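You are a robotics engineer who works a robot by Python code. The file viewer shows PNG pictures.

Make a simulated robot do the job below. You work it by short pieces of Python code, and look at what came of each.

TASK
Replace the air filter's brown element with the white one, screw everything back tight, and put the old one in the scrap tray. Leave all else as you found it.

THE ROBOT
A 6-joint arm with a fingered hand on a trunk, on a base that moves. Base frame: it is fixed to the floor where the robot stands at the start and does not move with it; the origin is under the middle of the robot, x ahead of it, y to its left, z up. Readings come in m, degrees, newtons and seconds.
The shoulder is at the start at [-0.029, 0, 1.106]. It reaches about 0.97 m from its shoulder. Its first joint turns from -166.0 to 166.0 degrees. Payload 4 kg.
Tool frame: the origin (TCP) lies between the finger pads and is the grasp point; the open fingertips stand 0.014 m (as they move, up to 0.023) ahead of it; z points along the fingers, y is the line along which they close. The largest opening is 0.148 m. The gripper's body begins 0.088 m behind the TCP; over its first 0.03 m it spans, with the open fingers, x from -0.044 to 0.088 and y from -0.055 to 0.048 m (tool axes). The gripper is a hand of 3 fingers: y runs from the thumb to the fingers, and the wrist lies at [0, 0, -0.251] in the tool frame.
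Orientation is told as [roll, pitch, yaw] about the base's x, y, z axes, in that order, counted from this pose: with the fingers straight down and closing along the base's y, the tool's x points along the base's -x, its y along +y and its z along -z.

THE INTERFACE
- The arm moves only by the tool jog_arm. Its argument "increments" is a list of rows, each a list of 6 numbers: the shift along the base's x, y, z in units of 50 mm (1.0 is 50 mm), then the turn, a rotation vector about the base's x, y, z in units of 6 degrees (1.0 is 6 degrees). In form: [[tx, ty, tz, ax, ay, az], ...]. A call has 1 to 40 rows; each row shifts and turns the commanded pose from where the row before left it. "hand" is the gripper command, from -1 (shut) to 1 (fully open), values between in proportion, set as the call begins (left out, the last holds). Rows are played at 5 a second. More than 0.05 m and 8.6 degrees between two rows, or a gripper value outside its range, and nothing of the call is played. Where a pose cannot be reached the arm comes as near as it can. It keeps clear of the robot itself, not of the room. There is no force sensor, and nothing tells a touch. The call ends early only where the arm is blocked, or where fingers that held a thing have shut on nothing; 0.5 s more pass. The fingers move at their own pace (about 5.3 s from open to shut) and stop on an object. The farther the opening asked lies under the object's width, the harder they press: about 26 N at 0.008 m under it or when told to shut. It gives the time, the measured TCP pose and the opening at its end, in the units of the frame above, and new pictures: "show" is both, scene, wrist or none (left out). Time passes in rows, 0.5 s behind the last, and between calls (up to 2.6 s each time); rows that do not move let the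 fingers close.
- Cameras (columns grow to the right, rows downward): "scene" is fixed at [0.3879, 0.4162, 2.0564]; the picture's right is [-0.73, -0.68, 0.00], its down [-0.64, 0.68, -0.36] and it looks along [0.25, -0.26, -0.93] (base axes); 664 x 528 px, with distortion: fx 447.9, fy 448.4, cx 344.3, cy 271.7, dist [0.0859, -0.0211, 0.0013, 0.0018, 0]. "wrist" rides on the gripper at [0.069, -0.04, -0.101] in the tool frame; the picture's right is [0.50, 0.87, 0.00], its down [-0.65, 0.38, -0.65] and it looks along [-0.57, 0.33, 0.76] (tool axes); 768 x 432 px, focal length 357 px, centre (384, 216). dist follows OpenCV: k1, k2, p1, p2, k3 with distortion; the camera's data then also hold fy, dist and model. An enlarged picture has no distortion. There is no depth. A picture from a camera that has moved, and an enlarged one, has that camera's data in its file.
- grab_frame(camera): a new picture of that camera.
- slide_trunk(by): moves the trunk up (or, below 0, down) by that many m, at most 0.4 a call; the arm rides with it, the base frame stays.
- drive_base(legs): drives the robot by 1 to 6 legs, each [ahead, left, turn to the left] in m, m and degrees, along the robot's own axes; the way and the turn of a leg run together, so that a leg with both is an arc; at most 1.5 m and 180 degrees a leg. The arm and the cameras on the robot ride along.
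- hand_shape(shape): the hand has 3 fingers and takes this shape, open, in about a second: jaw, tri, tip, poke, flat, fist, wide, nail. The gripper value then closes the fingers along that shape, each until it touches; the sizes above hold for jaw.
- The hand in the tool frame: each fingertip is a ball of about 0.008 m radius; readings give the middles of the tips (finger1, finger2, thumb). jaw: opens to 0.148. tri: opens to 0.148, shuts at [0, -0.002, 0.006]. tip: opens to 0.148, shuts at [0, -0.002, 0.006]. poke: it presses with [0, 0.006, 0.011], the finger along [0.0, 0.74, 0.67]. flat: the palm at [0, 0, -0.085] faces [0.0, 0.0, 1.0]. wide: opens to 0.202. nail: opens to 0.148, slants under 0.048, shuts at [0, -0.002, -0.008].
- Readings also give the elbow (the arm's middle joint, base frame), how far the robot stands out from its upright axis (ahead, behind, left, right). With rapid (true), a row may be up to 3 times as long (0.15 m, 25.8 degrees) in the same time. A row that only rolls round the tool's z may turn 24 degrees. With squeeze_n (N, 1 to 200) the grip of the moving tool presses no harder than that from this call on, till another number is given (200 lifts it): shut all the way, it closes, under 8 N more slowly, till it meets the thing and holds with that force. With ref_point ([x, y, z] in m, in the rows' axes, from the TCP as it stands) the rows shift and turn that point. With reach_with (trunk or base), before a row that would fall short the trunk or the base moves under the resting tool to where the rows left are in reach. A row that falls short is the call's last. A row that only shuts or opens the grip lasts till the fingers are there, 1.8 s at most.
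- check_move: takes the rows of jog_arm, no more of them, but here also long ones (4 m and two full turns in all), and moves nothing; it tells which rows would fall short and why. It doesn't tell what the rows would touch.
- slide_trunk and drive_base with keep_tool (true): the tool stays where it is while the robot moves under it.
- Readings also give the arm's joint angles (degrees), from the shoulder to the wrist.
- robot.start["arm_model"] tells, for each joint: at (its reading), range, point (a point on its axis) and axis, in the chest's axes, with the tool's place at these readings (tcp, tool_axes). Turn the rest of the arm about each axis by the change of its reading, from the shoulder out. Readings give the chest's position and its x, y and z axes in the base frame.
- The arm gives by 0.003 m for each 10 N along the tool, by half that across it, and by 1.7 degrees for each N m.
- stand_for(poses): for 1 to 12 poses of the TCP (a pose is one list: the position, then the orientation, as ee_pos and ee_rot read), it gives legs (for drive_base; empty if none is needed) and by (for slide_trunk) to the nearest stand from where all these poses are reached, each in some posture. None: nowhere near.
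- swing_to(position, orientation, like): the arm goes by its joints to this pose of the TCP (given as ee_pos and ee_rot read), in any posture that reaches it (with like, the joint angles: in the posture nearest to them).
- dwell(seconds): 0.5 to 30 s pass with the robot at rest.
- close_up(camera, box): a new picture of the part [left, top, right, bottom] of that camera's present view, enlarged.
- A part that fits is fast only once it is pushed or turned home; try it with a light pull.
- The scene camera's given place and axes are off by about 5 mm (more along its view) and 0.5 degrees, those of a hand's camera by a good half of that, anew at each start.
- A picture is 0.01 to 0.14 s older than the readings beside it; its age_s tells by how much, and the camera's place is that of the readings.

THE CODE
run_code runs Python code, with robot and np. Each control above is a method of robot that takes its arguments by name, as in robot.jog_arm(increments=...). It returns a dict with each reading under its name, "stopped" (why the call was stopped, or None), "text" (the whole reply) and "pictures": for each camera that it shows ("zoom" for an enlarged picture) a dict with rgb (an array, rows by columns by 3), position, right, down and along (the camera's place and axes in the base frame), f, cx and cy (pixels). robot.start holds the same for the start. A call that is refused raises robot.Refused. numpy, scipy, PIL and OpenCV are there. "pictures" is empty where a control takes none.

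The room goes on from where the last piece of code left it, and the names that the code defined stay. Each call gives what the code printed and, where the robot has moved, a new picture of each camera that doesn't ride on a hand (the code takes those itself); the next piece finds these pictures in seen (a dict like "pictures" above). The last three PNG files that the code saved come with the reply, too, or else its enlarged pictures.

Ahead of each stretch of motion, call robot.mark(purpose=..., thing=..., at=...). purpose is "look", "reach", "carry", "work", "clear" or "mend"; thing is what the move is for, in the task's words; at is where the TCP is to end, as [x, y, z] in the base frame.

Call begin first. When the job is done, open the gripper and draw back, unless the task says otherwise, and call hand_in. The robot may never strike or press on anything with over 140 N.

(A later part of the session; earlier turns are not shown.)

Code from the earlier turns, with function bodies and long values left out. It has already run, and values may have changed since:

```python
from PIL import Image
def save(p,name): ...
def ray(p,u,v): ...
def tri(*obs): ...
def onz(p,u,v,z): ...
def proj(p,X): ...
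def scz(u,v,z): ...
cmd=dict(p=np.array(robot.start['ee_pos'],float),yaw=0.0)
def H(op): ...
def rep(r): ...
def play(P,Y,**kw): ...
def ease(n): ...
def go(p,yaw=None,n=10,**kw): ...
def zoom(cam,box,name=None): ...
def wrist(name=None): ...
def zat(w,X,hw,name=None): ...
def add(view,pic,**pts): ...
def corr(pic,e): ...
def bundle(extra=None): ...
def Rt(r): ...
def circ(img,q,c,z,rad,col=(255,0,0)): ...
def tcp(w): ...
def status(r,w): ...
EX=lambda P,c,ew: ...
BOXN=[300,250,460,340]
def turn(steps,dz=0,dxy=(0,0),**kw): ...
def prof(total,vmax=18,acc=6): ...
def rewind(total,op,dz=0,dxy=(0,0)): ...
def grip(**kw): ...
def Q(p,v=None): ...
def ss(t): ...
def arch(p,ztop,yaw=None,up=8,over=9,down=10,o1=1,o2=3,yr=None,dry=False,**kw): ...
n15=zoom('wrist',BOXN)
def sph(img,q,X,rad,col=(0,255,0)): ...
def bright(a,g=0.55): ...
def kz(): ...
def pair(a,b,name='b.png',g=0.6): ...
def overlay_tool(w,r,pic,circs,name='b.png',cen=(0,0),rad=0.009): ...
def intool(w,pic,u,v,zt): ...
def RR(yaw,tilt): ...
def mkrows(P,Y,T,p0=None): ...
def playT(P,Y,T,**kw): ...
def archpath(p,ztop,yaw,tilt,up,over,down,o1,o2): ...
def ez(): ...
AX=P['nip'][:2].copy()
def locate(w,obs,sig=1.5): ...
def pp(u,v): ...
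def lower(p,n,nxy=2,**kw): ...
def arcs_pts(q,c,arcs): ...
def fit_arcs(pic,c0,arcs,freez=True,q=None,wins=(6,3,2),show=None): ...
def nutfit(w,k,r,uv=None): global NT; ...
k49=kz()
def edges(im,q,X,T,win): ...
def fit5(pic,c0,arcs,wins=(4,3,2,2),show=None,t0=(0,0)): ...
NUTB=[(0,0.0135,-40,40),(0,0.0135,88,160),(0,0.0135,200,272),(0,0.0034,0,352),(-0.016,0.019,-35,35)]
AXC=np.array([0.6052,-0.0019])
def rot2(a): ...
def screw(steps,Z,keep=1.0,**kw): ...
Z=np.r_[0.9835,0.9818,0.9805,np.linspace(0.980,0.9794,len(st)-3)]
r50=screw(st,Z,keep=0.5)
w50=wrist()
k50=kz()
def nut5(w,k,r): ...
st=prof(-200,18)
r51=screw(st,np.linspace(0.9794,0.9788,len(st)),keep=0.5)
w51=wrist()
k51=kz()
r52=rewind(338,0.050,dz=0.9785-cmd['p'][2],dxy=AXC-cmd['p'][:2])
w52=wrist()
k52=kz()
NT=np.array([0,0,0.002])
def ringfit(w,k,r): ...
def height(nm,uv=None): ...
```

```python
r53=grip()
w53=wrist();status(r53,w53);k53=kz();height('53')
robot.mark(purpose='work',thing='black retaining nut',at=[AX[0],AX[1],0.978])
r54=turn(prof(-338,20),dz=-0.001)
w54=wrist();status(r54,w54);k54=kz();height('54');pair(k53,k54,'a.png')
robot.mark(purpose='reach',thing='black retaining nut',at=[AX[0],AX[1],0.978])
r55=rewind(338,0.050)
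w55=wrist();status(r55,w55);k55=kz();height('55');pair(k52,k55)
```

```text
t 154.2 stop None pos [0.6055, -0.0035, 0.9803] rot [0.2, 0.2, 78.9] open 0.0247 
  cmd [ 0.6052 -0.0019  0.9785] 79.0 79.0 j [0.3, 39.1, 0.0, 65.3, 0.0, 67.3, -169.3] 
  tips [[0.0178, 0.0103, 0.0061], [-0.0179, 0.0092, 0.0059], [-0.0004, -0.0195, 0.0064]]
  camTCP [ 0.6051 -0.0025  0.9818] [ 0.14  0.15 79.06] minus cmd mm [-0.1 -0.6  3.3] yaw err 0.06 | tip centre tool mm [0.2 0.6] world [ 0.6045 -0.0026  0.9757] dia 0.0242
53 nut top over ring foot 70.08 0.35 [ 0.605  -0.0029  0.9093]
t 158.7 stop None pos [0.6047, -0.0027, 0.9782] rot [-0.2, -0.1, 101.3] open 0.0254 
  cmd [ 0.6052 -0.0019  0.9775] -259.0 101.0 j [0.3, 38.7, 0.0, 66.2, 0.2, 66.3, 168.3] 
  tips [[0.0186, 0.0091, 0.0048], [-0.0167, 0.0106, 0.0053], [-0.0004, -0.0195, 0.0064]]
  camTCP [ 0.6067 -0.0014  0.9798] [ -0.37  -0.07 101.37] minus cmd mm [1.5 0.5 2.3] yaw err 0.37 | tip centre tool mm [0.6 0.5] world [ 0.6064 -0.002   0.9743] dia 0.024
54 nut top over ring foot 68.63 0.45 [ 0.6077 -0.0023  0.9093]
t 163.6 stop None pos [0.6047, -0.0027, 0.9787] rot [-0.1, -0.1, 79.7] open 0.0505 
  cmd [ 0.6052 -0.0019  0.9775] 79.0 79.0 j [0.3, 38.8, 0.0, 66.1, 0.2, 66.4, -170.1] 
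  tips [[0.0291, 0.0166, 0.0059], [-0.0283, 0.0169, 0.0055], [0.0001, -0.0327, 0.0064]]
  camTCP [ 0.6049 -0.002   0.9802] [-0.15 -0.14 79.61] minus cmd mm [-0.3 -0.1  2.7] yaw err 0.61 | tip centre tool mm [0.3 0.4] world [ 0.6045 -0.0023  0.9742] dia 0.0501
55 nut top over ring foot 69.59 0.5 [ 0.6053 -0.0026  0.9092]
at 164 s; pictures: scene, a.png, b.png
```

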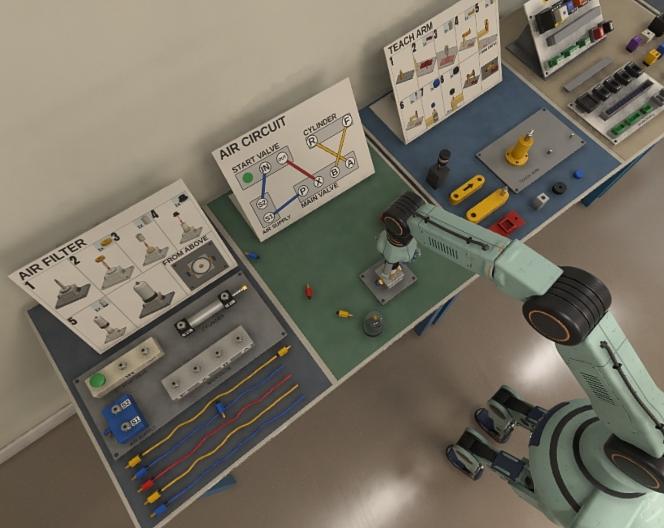

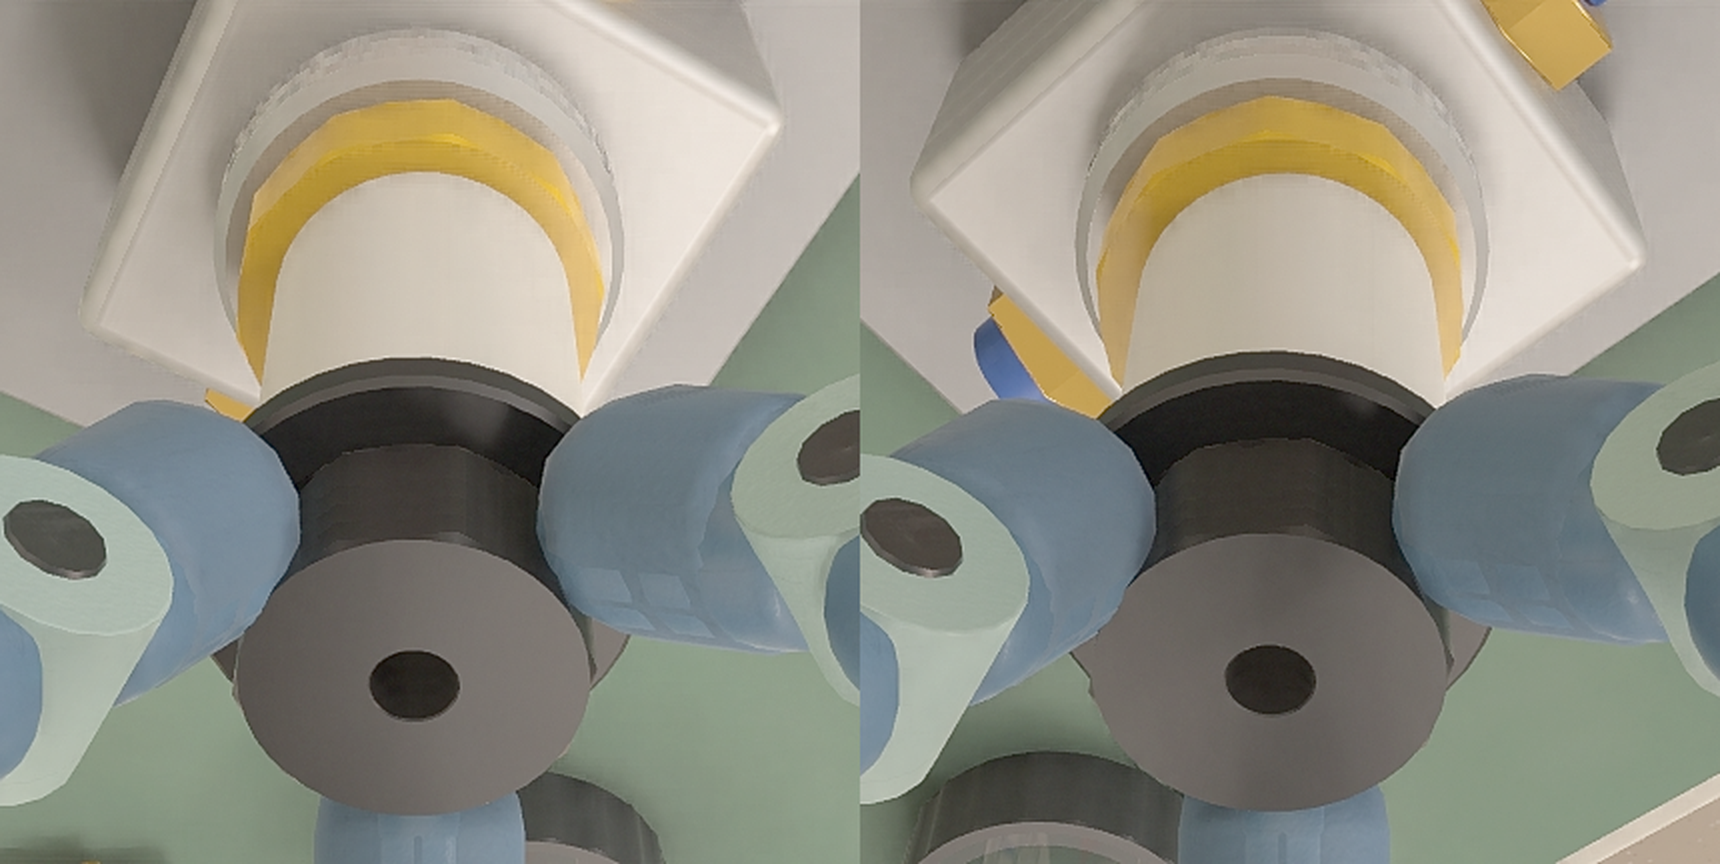

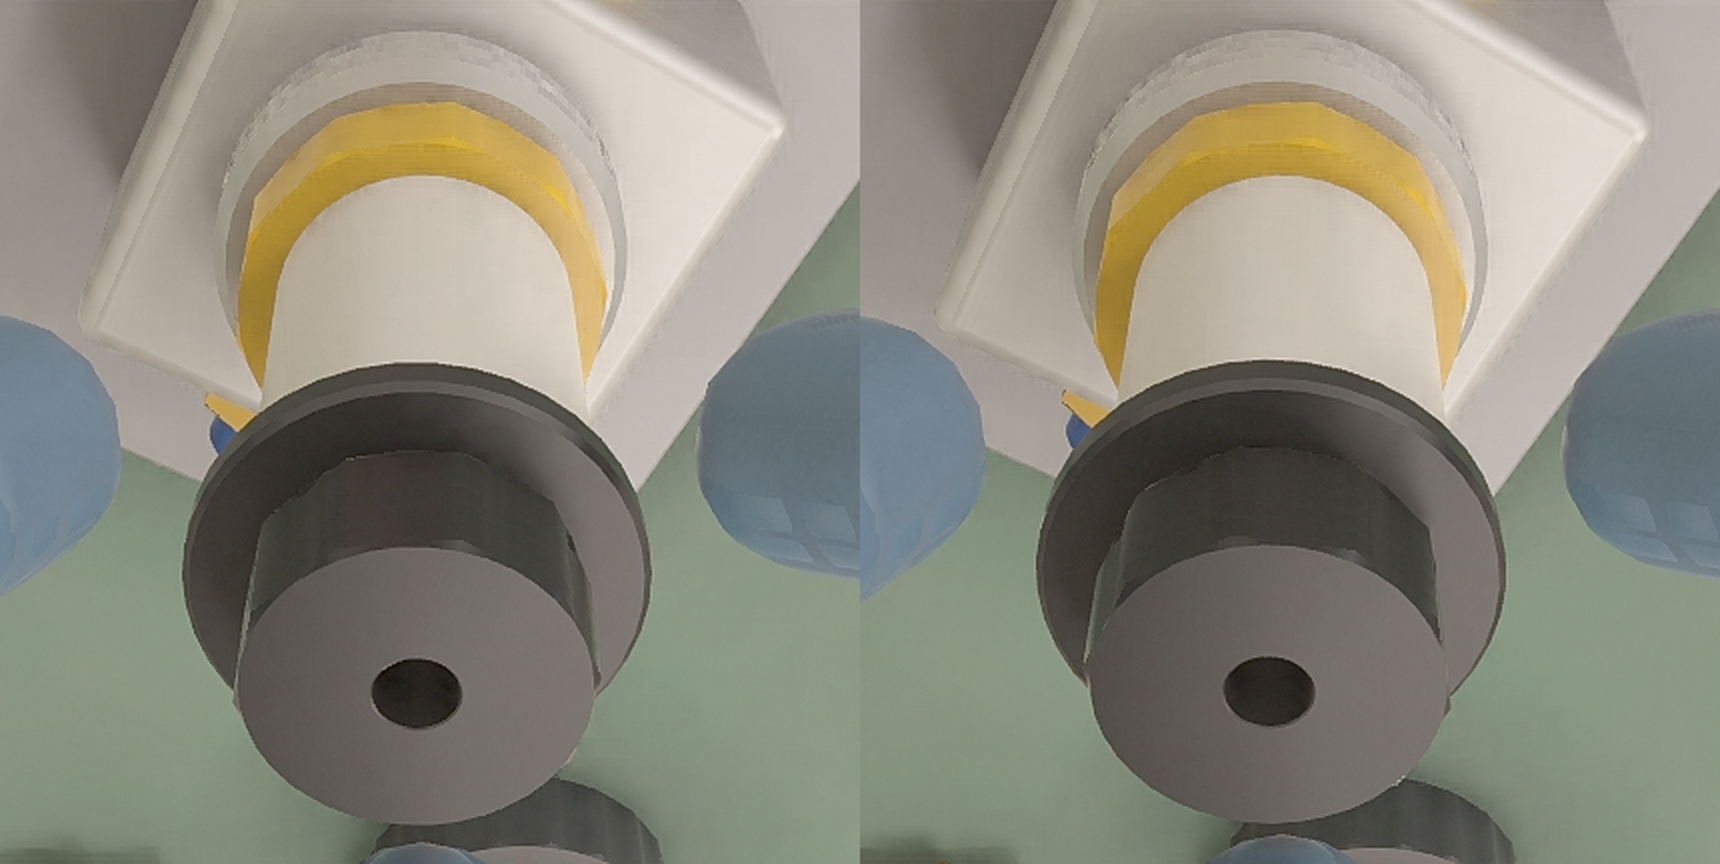

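```python
r56=grip()
w56=wrist();status(r56,w56);k56=kz();height('56')
robot.mark(purpose='work',thing='black retaining nut',at=[AX[0],AX[1],0.977])
r57=turn(prof(-338,20),dz=-0.001)
w57=wrist();status(r57,w57);k57=kz();height('57');pair(k56,k57,'a.png')
robot.mark(purpose='reach',thing='black retaining nut',at=[AX[0],AX[1],0.977])
r58=rewind(336,0.050)
w58=wrist();status(r58,w58);k58=kz();height('58');pair(k55,k58)
```

```text
t 165.3 stop None pos [0.6039, -0.0031, 0.9794] rot [0.1, -0.2, 79.5] open 0.0277 
  cmd [ 0.6052 -0.0019  0.9775] 79.0 79.0 j [0.3, 38.9, 0.0, 65.8, 0.3, 66.8, -169.8] 
  tips [[0.0178, 0.0101, 0.0047], [-0.0169, 0.0103, 0.0055], [0.0002, -0.0207, 0.0047]]
  camTCP [ 0.6039 -0.0018  0.9789] [ 0.13 -0.14 79.31] minus cmd mm [-1.3  0.1  1.4] yaw err 0.31 | tip centre tool mm [ 0.4 -0.4] world [ 0.6042 -0.0022  0.9739] dia 0.0246
56 nut top over ring foot 68.65 0.5 [ 0.605  -0.0033  0.9082]
t 169.7 stop None pos [0.6033, -0.0025, 0.9788] rot [0.2, -0.4, 101.4] open 0.027 
  cmd [ 0.6052 -0.0019  0.9765] -259.0 101.0 j [0.4, 39.2, 0.0, 65.5, 0.4, 67.1, 168.1] 
  tips [[0.0188, 0.0084, 0.0049], [-0.0159, 0.0098, 0.0057], [-0.0005, -0.0205, 0.0052]]
  camTCP [ 0.6036 -0.0019  0.98  ] [  0.18  -0.34 101.49] minus cmd mm [-1.6 -0.   3.5] yaw err 0.49 | tip centre tool mm [ 1.1 -0.6] world [ 0.6044 -0.0028  0.9748] dia 0.0238
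57 nut top over ring foot 68.2 0.5 [ 0.605  -0.0028  0.9091]
t 174.4 stop None pos [0.6041, -0.0032, 0.9773] rot [0.1, 0.1, 77.6] open 0.0511 
  cmd [ 0.6052 -0.0019  0.9765] 77.0 77.0 j [0.2, 38.9, 0.0, 66.1, 0.0, 66.4, -167.8] 
  tips [[0.0283, 0.0176, 0.0057], [-0.0278, 0.0155, 0.0058], [-0.0001, -0.0335, 0.0054]]
  camTCP [ 0.6063 -0.0025  0.9777] [-0.02  0.11 77.6 ] minus cmd mm [ 1.1 -0.6  1.2] yaw err 0.6 | tip centre tool mm [ 0.9 -0.6] world [ 0.6067 -0.0035  0.972 ] dia 0.0498
58 nut top over ring foot 68.1 0.3 [ 0.6067 -0.0027  0.9087]
at 174 s; pictures: scene, a.png, b.png
```

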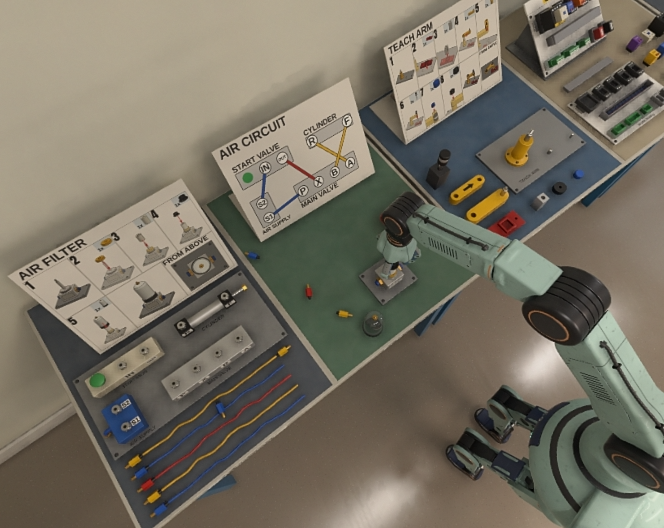

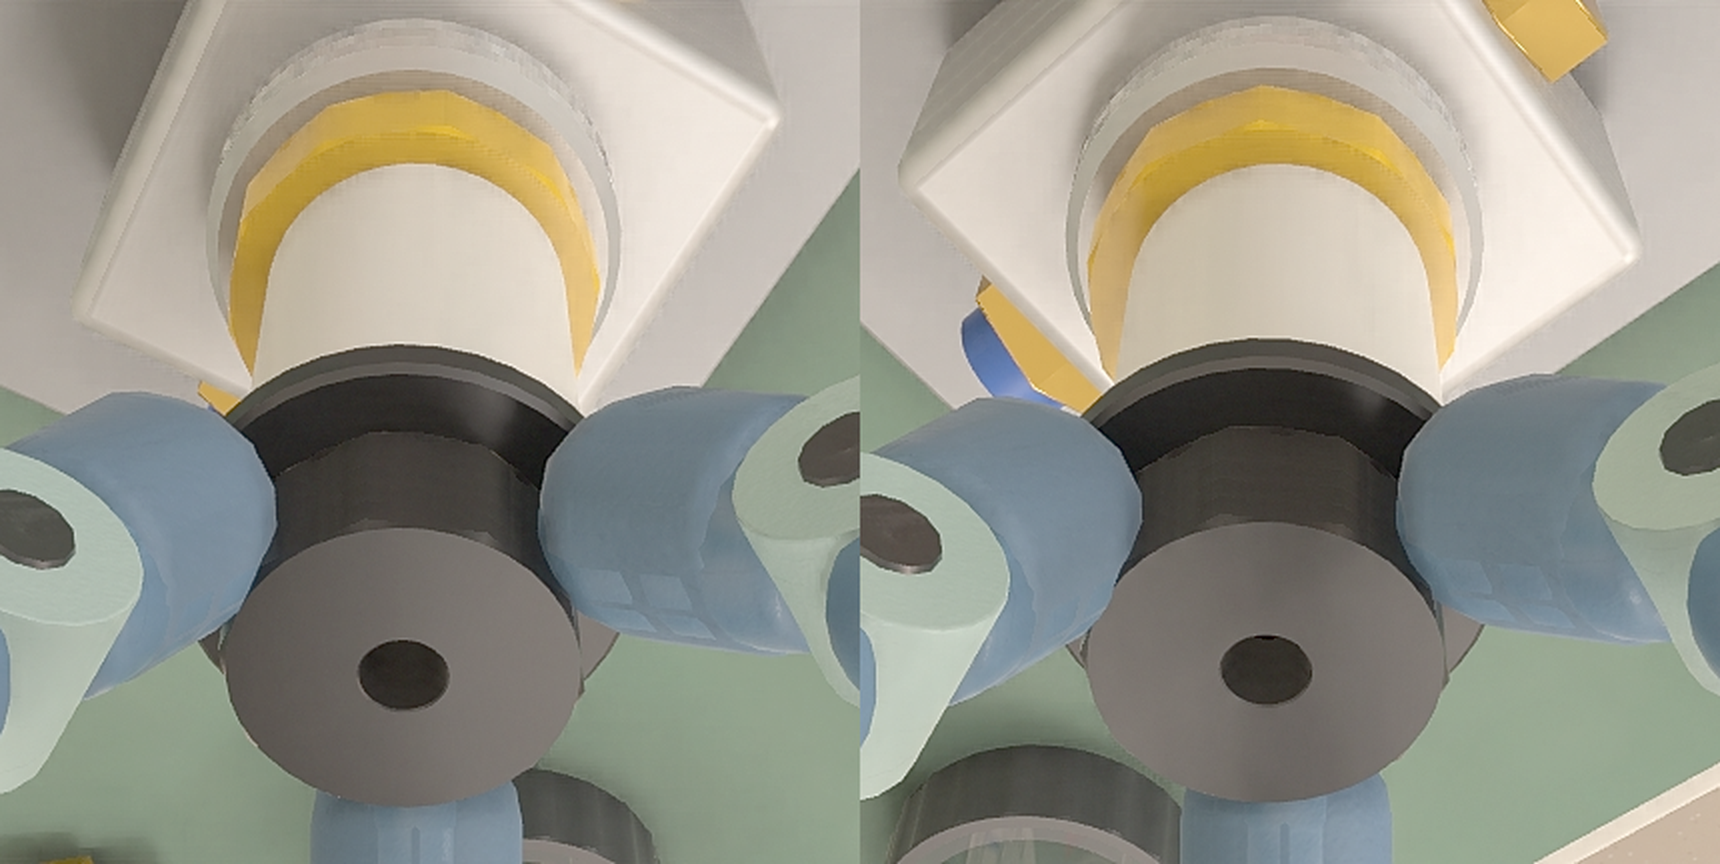

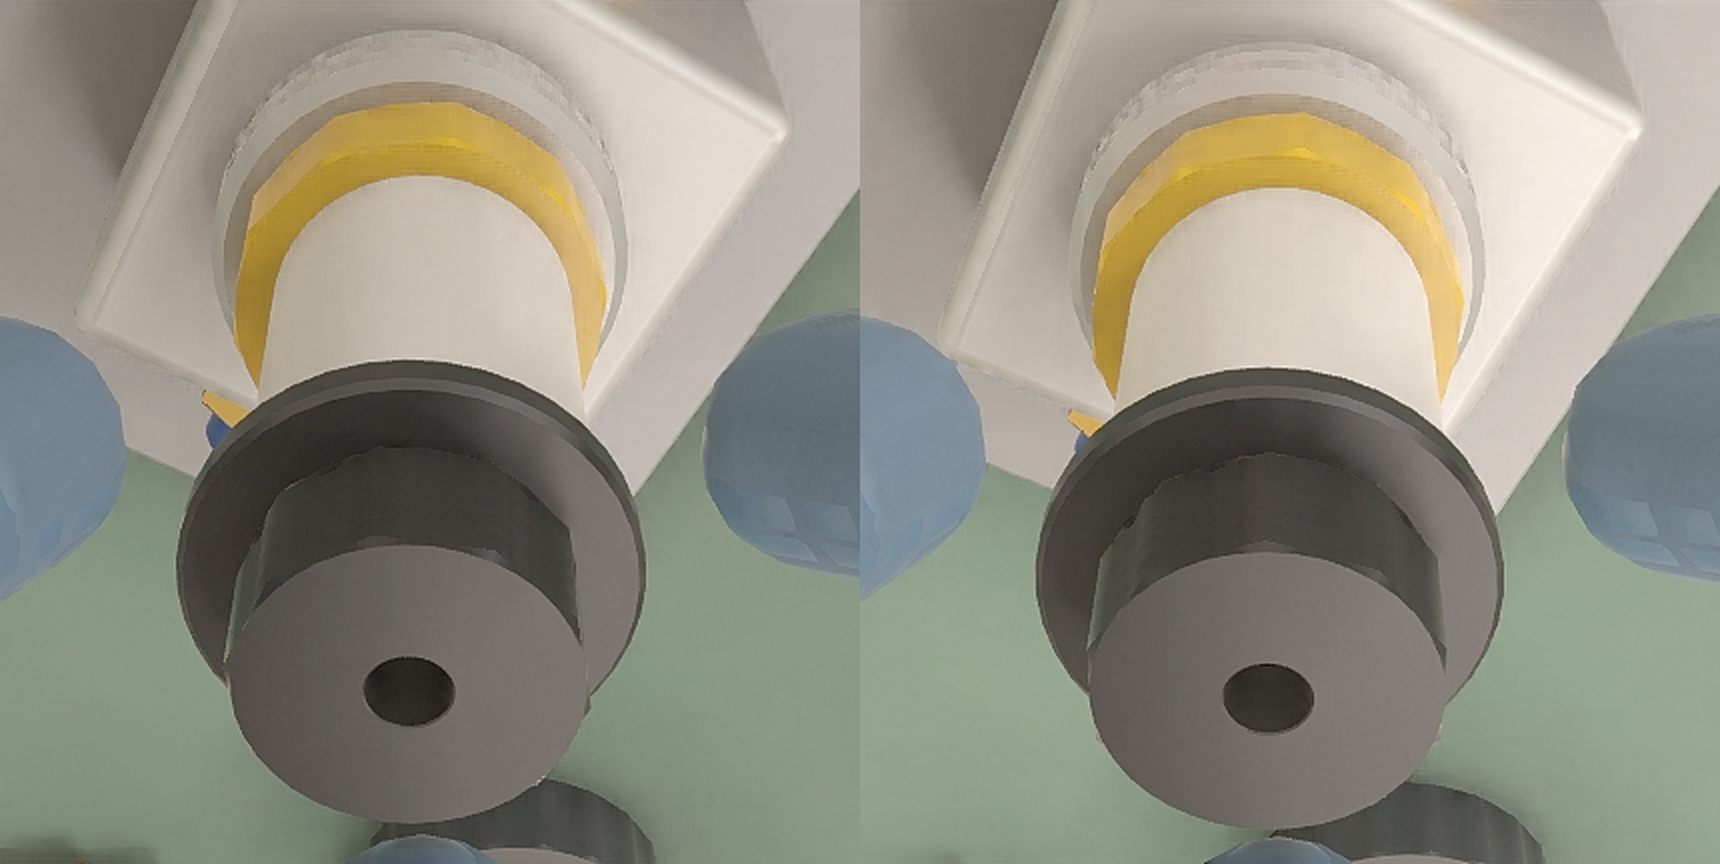

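```python
r59=grip()
w59=wrist();status(r59,w59);k59=kz();height('59')
robot.mark(purpose='work',thing='black retaining nut',at=[AX[0],AX[1],0.976])
r60=turn(prof(-336,20),dz=-0.001)
w60=wrist();status(r60,w60);k60=kz();height('60');pair(k59,k60,'a.png')
```

```text
t 176.1 stop None pos [0.6046, -0.0032, 0.9771] rot [0.1, 0.0, 77.4] open 0.0264 
  cmd [ 0.6052 -0.0019  0.9765] 77.0 77.0 j [0.3, 38.9, 0.0, 66.0, 0.0, 66.6, -167.7] 
  tips [[0.0176, 0.0093, 0.0042], [-0.0179, 0.0105, 0.006], [-0.0001, -0.0194, 0.0053]]
  camTCP [ 0.6052 -0.0019  0.979 ] [-0.05 -0.06 77.4 ] minus cmd mm [0.  0.  2.5] yaw err 0.4 | tip centre tool mm [-0.5  0.6] world [ 0.6047 -0.0013  0.9739] dia 0.0241
59 nut top over ring foot 67.64 0.5 [ 0.6059 -0.0026  0.9095]
t 180.5 stop None pos [0.6042, -0.0018, 0.9778] rot [0.0, -0.1, 101.5] open 0.0256 
  cmd [ 0.6052 -0.0019  0.9755] -259.0 101.0 j [0.3, 39.1, 0.0, 65.9, 0.0, 66.6, 168.3] 
  tips [[0.0185, 0.0087, 0.0047], [-0.0173, 0.0107, 0.0057], [0.0003, -0.0199, 0.0058]]
  camTCP [ 0.6041 -0.0015  0.9777] [ -0.     0.08 101.46] minus cmd mm [-1.1  0.4  2.2] yaw err 0.46 | tip centre tool mm [0.1 0.3] world [ 0.6038 -0.0017  0.9723] dia 0.0245
60 nut top over ring foot 67.2 0.4 [ 0.6052 -0.0023  0.9084]
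at 180 s; pictures: scene, a.png
```

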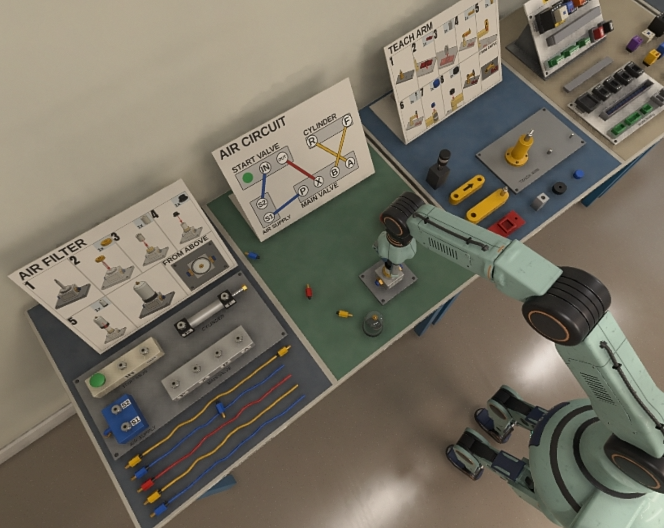

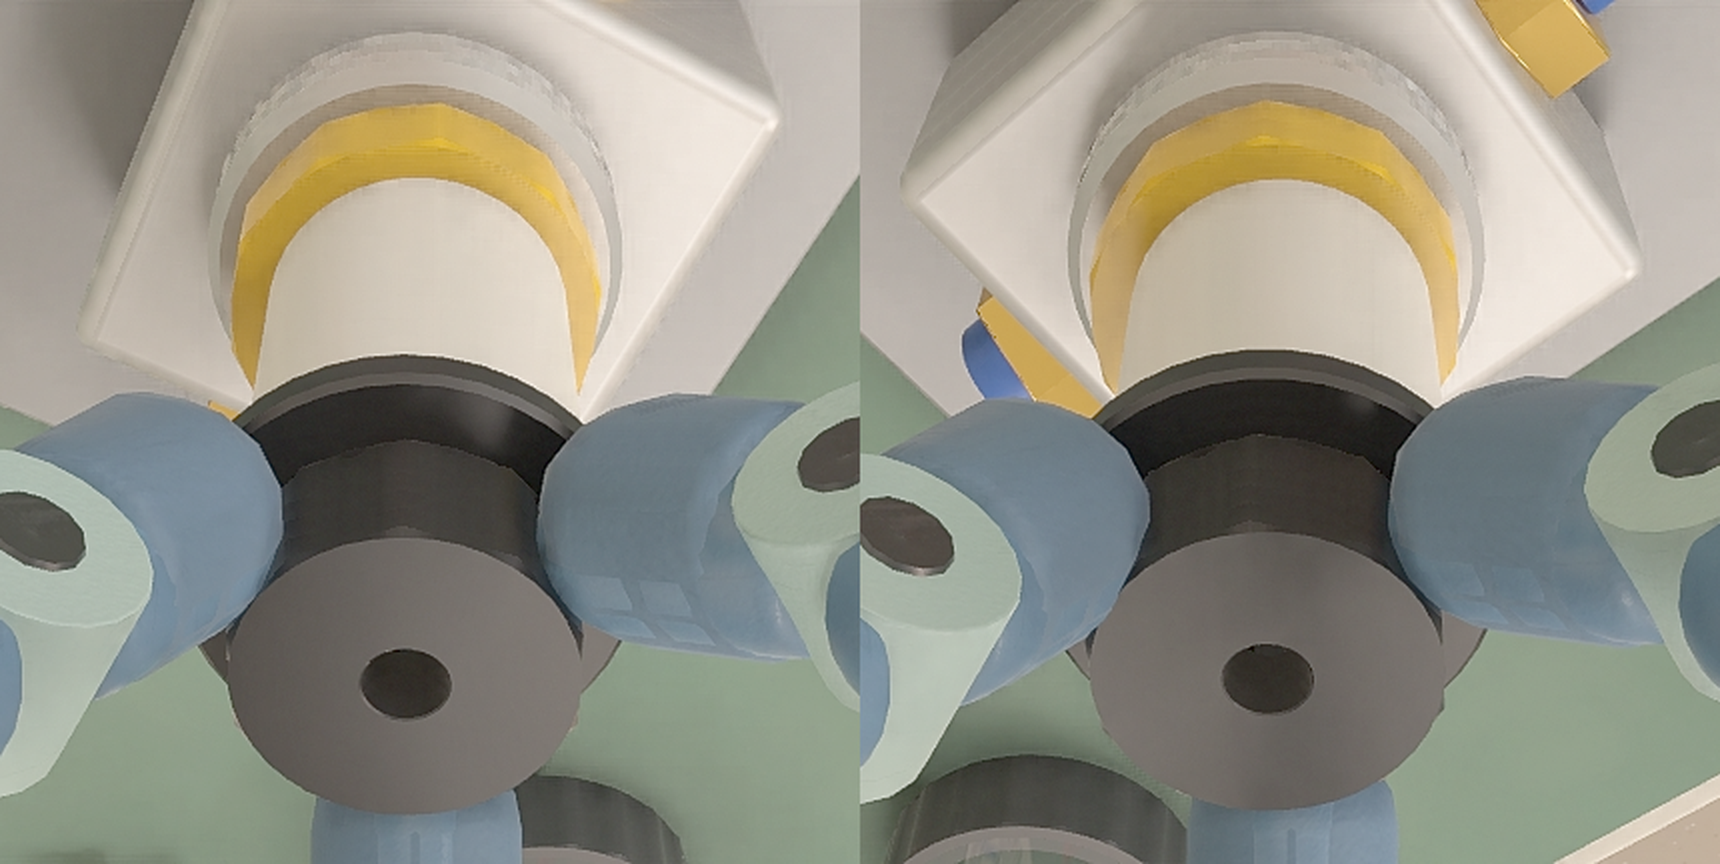

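```python
robot.mark(purpose='reach',thing='black retaining nut',at=[AX[0],AX[1],0.976])
r61=rewind(336,0.050,dz=-0.0012)
r62=grip(squeeze_n=22)
w62=wrist();status(r62,w62);k62=kz();height('62')
BOXH=[335,140,425,235]
h62=zoom('wrist',BOXH)
robot.mark(purpose='work',thing='black retaining nut',at=[AX[0],AX[1],0.976])
r63=turn([-6,-12,-15,-15,-15,-15,-15,-12,-12,-10,-10,-8,-8,-8,-8,-8,-6,-5,-4,-3],dz=-0.0003)
w63=wrist();status(r63,w63);k63=kz();height('63');pair(k62,k63,'a.png');h63=zoom('wrist',BOXH);pair(h62,h63,g=0.5)
```

```text
t 185.1 stop None pos [0.6048, -0.0032, 0.9724] rot [-0.1, -0.1, 77.8] open 0.0513 
  cmd [ 0.6052 -0.0019  0.9743] 77.0 77.0 j [0.3, 39.3, 0.0, 66.2, 0.1, 66.0, -168.2] 
  tips [[0.0275, 0.0173, 0.007], [-0.0285, 0.0161, 0.0064], [-0.0002, -0.0333, 0.0057]]
t 187.0 stop None pos [0.6048, -0.0043, 0.9746] rot [0.0, -0.1, 77.6] open 0.032 
  cmd [ 0.6052 -0.0019  0.9743] 77.0 77.0 j [0.4, 39.2, 0.0, 66.0, 0.2, 66.3, -168.0] 
  tips [[0.0169, 0.0098, 0.0036], [-0.0178, 0.0094, 0.0037], [0.0002, -0.02, 0.0041]]
  camTCP [ 0.6053 -0.0021  0.9747] [ 0.04 -0.11 77.55] minus cmd mm [ 0.1 -0.2  0.4] yaw err 0.55 | tip centre tool mm [-0.3 -0.1] world [ 0.6055 -0.0018  0.9709] dia 0.0238
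62 nut top over ring foot 66.56 0.4 [ 0.6059 -0.0031  0.9085]
t 191.5 stop None pos [0.6043, -0.004, 0.9747] rot [0.3, 0.2, -117.0] open 0.0319 
  cmd [ 0.6052 -0.0019  0.974 ] -118.0 -118.0 j [0.4, 38.9, 0.0, 66.7, 0.1, 65.6, 26.5] 
  tips [[0.0229, 0.0043, 0.0037], [-0.0123, 0.0155, 0.0046], [-0.0006, -0.018, 0.0026]]
  camTCP [ 0.6046 -0.0046  0.9755] [   0.32    0.31 -117.02] minus cmd mm [-0.6 -2.7  1.5] yaw err 0.98 | tip centre tool mm [2.8 2. ] world [ 0.6077 -0.003   0.9718] dia 0.0245
63 nut top over ring foot 66.16 0.3 [ 0.606  -0.0021  0.9089]
at 192 s; pictures: scene, a.png, b.png
```

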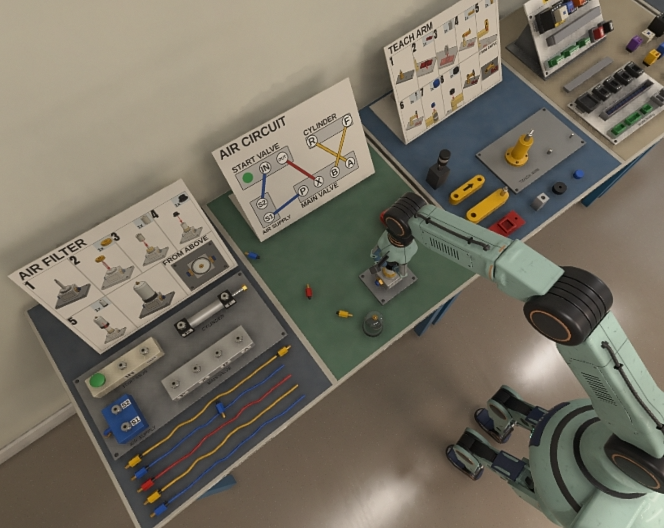

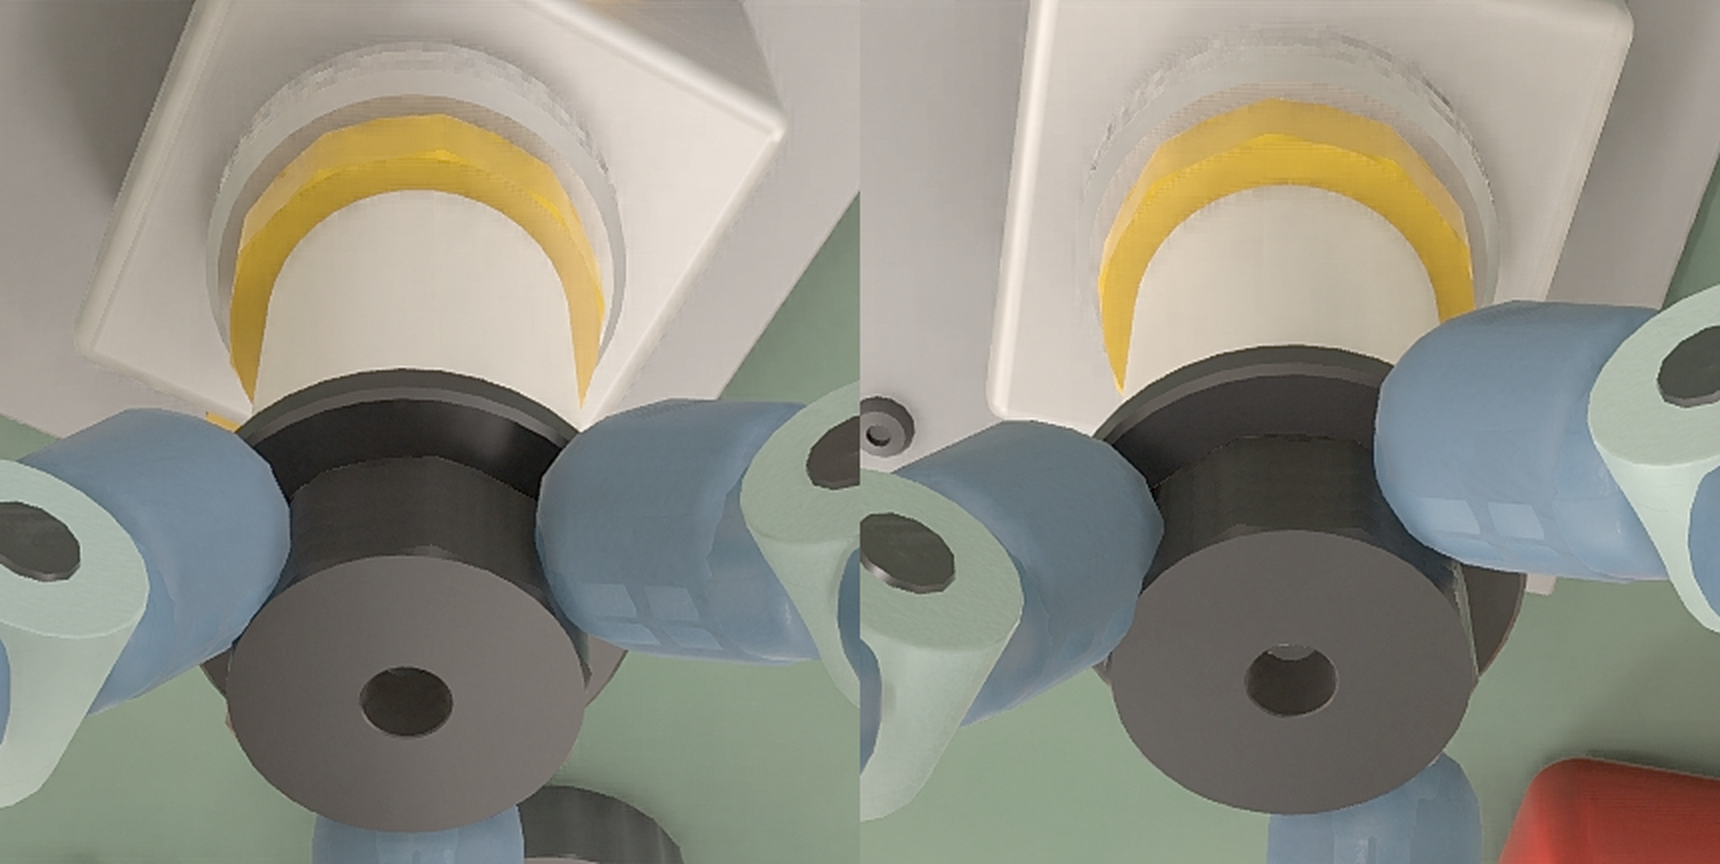

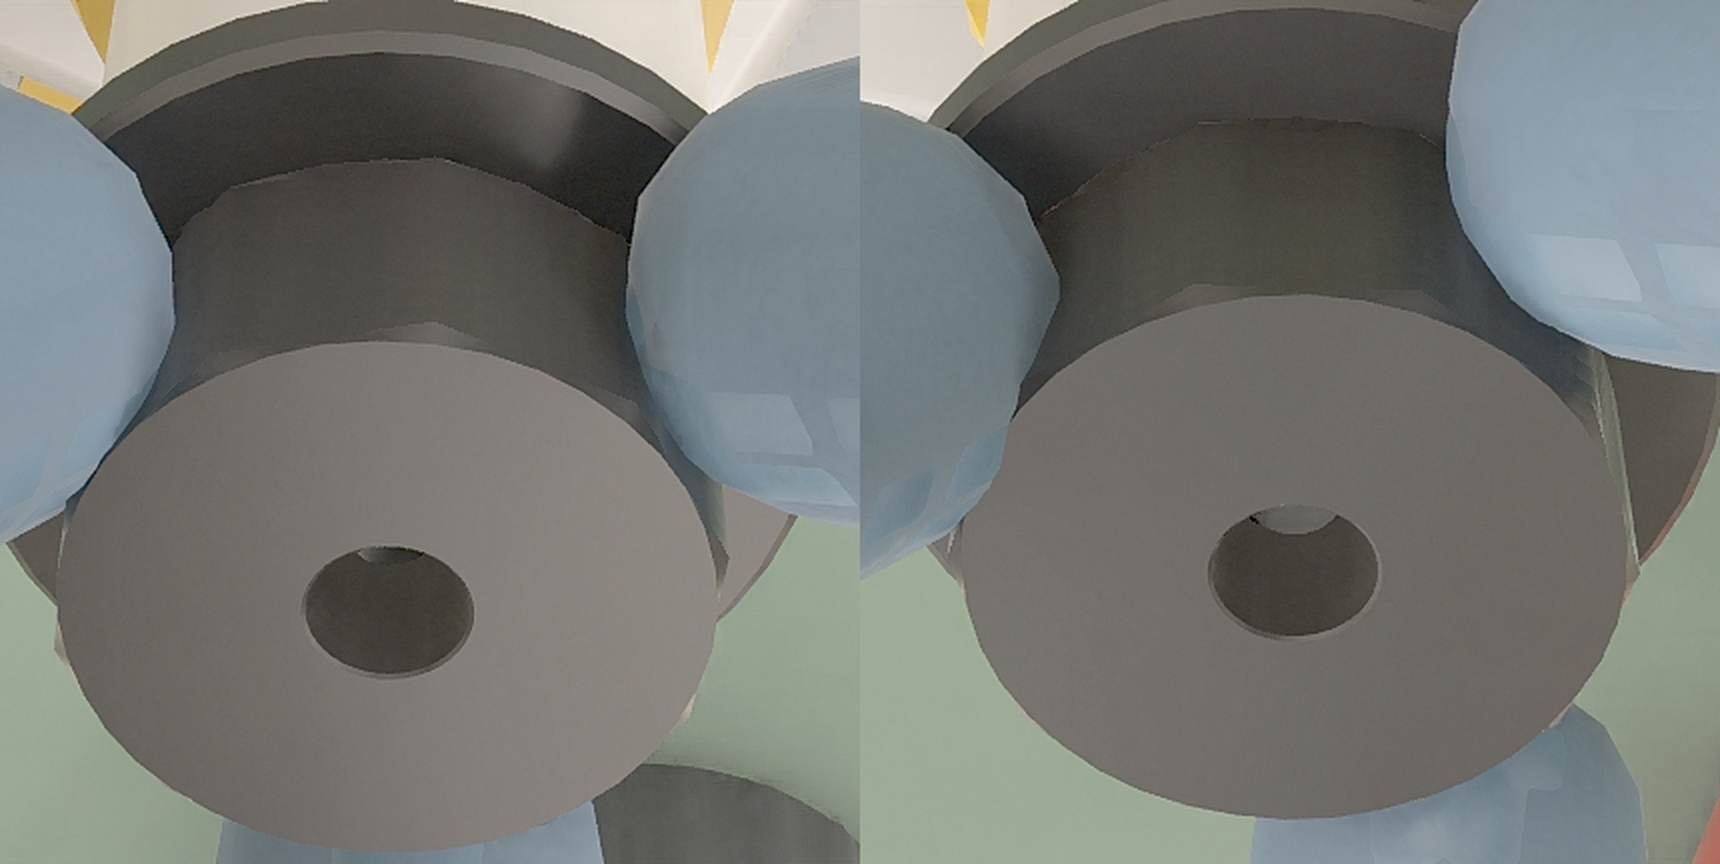

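```python
r64=turn([-3,-4,-3])
w64=wrist();status(r64,w64);k64=kz();height('64');pair(k63,k64,'a.png');h64=zoom('wrist',BOXH);pair(h63,h64,g=0.5)
```

```text
t 192.7 stop None pos [0.6046, -0.0033, 0.9737] rot [0.2, 0.1, -127.1] open 0.0314 
  cmd [ 0.6052 -0.0019  0.974 ] -128.0 -128.0 j [0.3, 39.0, 0.0, 66.5, 0.1, 65.9, 36.7] 
  tips [[0.0235, 0.0024, 0.0042], [-0.0121, 0.0192, 0.0037], [-0.0006, -0.018, 0.0026]]
  camTCP [ 0.6049 -0.0043  0.9743] [   0.1     0.16 -127.11] minus cmd mm [-0.3 -2.4  0.3] yaw err 0.89 | tip centre tool mm [2.1 3.2] world [ 0.6088 -0.0045  0.9708] dia 0.0268
64 nut top over ring foot 66.25 0.39 [ 0.6064 -0.0024  0.9088]
at 193 s; pictures: scene, a.png, b.png
```

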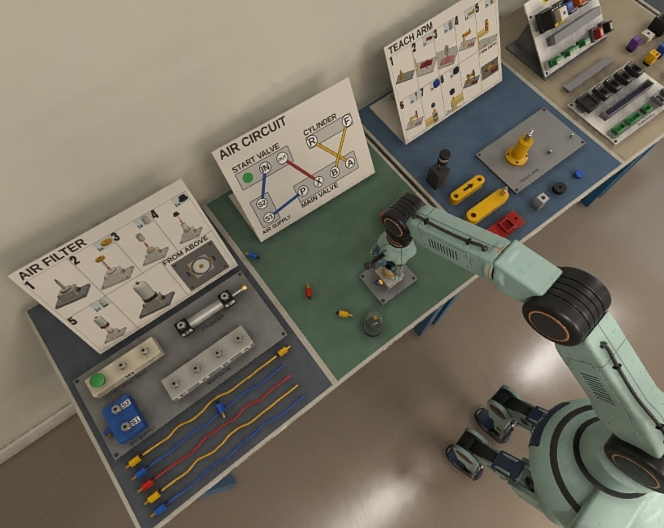

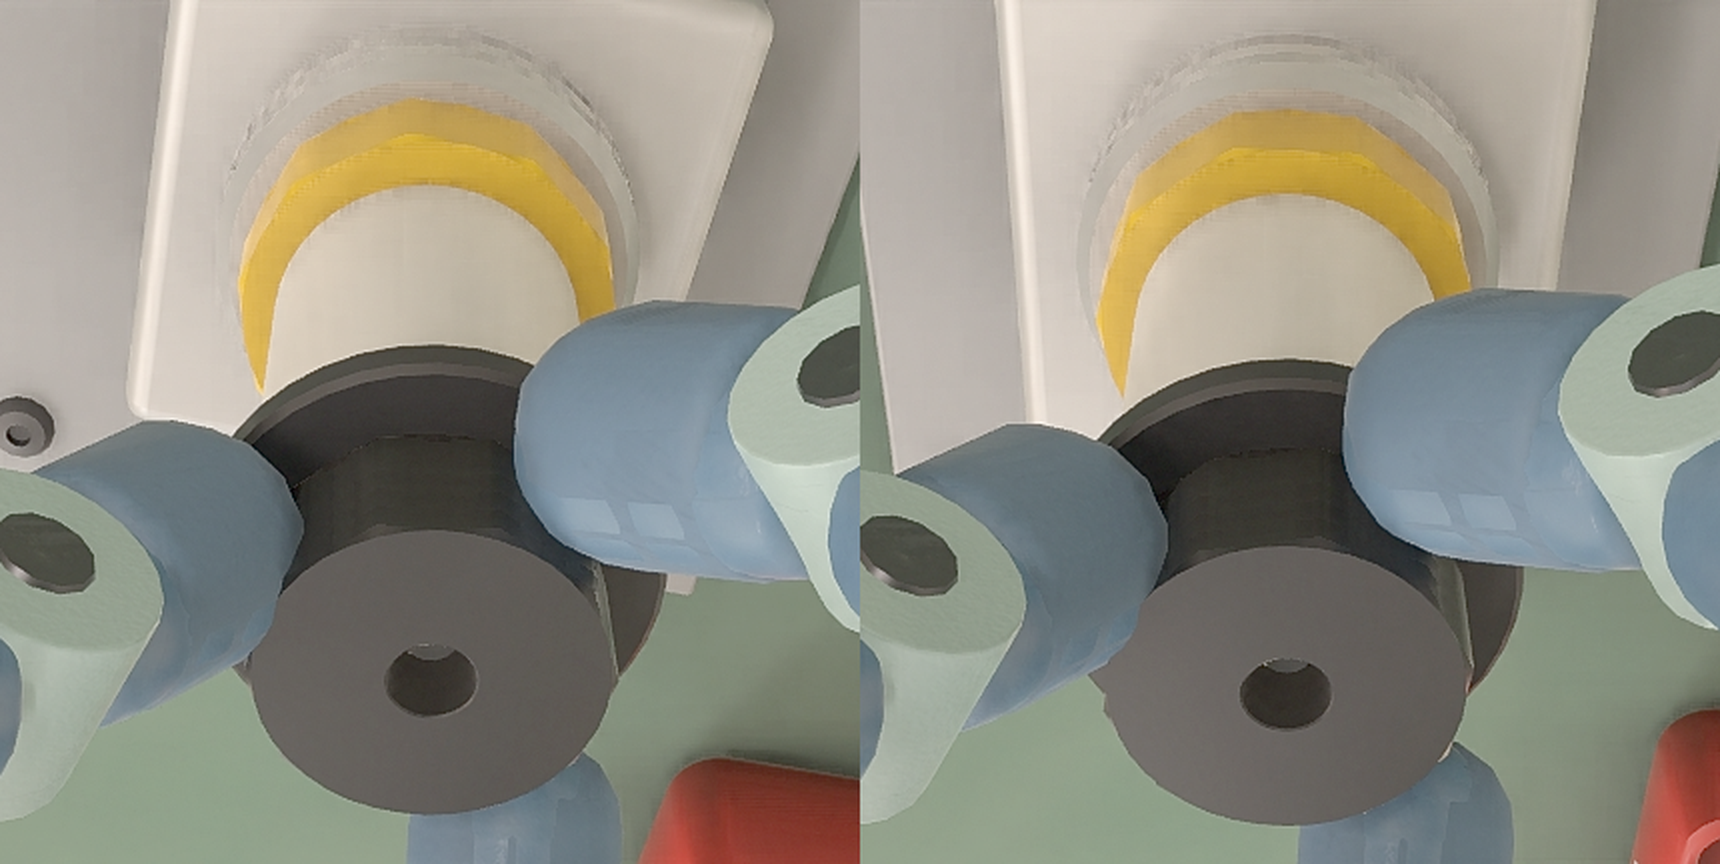

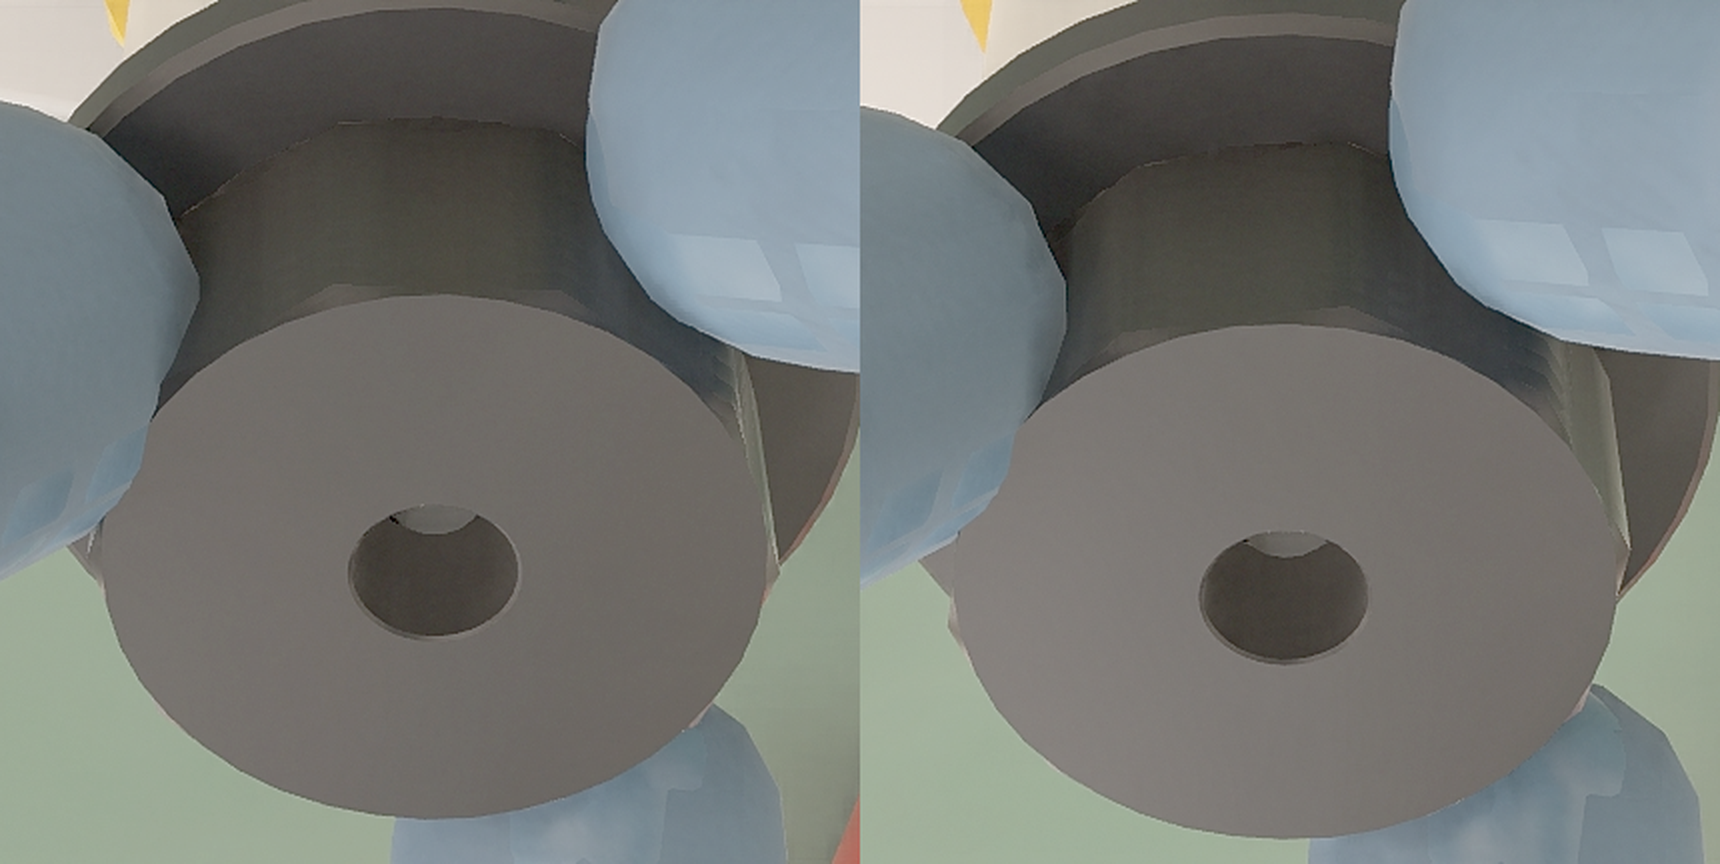

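```python
robot.mark(purpose='clear',thing='black retaining nut',at=[AX[0],AX[1],0.974])
r65=play([cmd['p']],[cmd['yaw']],hand=H(0.072))
w65=wrist();status(r65,w65);k65=kz();height('65');h65=zoom('wrist',BOXH);pair(h64,h65,'c.png',g=0.5)
BP=onz(Q(n15),377,405,0.9547);print(BP)
robot.mark(purpose='reach',thing='air filter bowl',at=[BP[0],BP[1],0.905])
r66=arch([BP[0],BP[1]+0.0003,0.9035],1.005,yaw=20,up=4,over=9,down=10,o1=1,o2=2,yr=(1,-2))
w66=wrist('a.png');status(r66,w66);n66=zoom('wrist',BOXN);b66=zoom('wrist',[280,50,480,162])
Image.fromarray(np.vstack([b66['rgb'],n66['rgb']])).save('b.png')
```

```text
t 193.7 stop None pos [0.6038, -0.0025, 0.9726] rot [-0.2, 0.0, -127.4] open 0.0733 
  cmd [ 0.6052 -0.0019  0.974 ] -128.0 -128.0 j [0.3, 39.3, 0.0, 66.2, 0.1, 66.1, 37.0] 
  tips [[0.0388, 0.0227, 0.0061], [-0.0381, 0.0224, 0.0058], [0.0, -0.0442, 0.0065]]
  camTCP [ 0.605  -0.0035  0.9734] [  -0.17    0.05 -127.47] minus cmd mm [-0.2 -1.6 -0.6] yaw err 0.53 | tip centre tool mm [0.4 0.2] world [ 0.6054 -0.0033  0.9673] dia 0.0729
65 nut top over ring foot 66.67 0.34 [ 0.6065 -0.0021  0.9089]
[0.5415 0.1334 0.9547]
Traceback (most recent call last):
  File "code60", line 6, in <module>
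    r66=arch([BP[0],BP[1]+0.0003,0.9035],1.005,yaw=20,up=4,over=9,down=10,o1=1,o2=2,yr=(1,-2))
  File "code21", line 11, in arch
    return play(np.c_[xy,z],Y,**kw)
  File "code7", line 10, in play
    r=robot.jog_arm(increments=rows,**kw)
Refused: row 2 steps farther than a row can; nothing moved
at 194 s; pictures: scene, c.png
```

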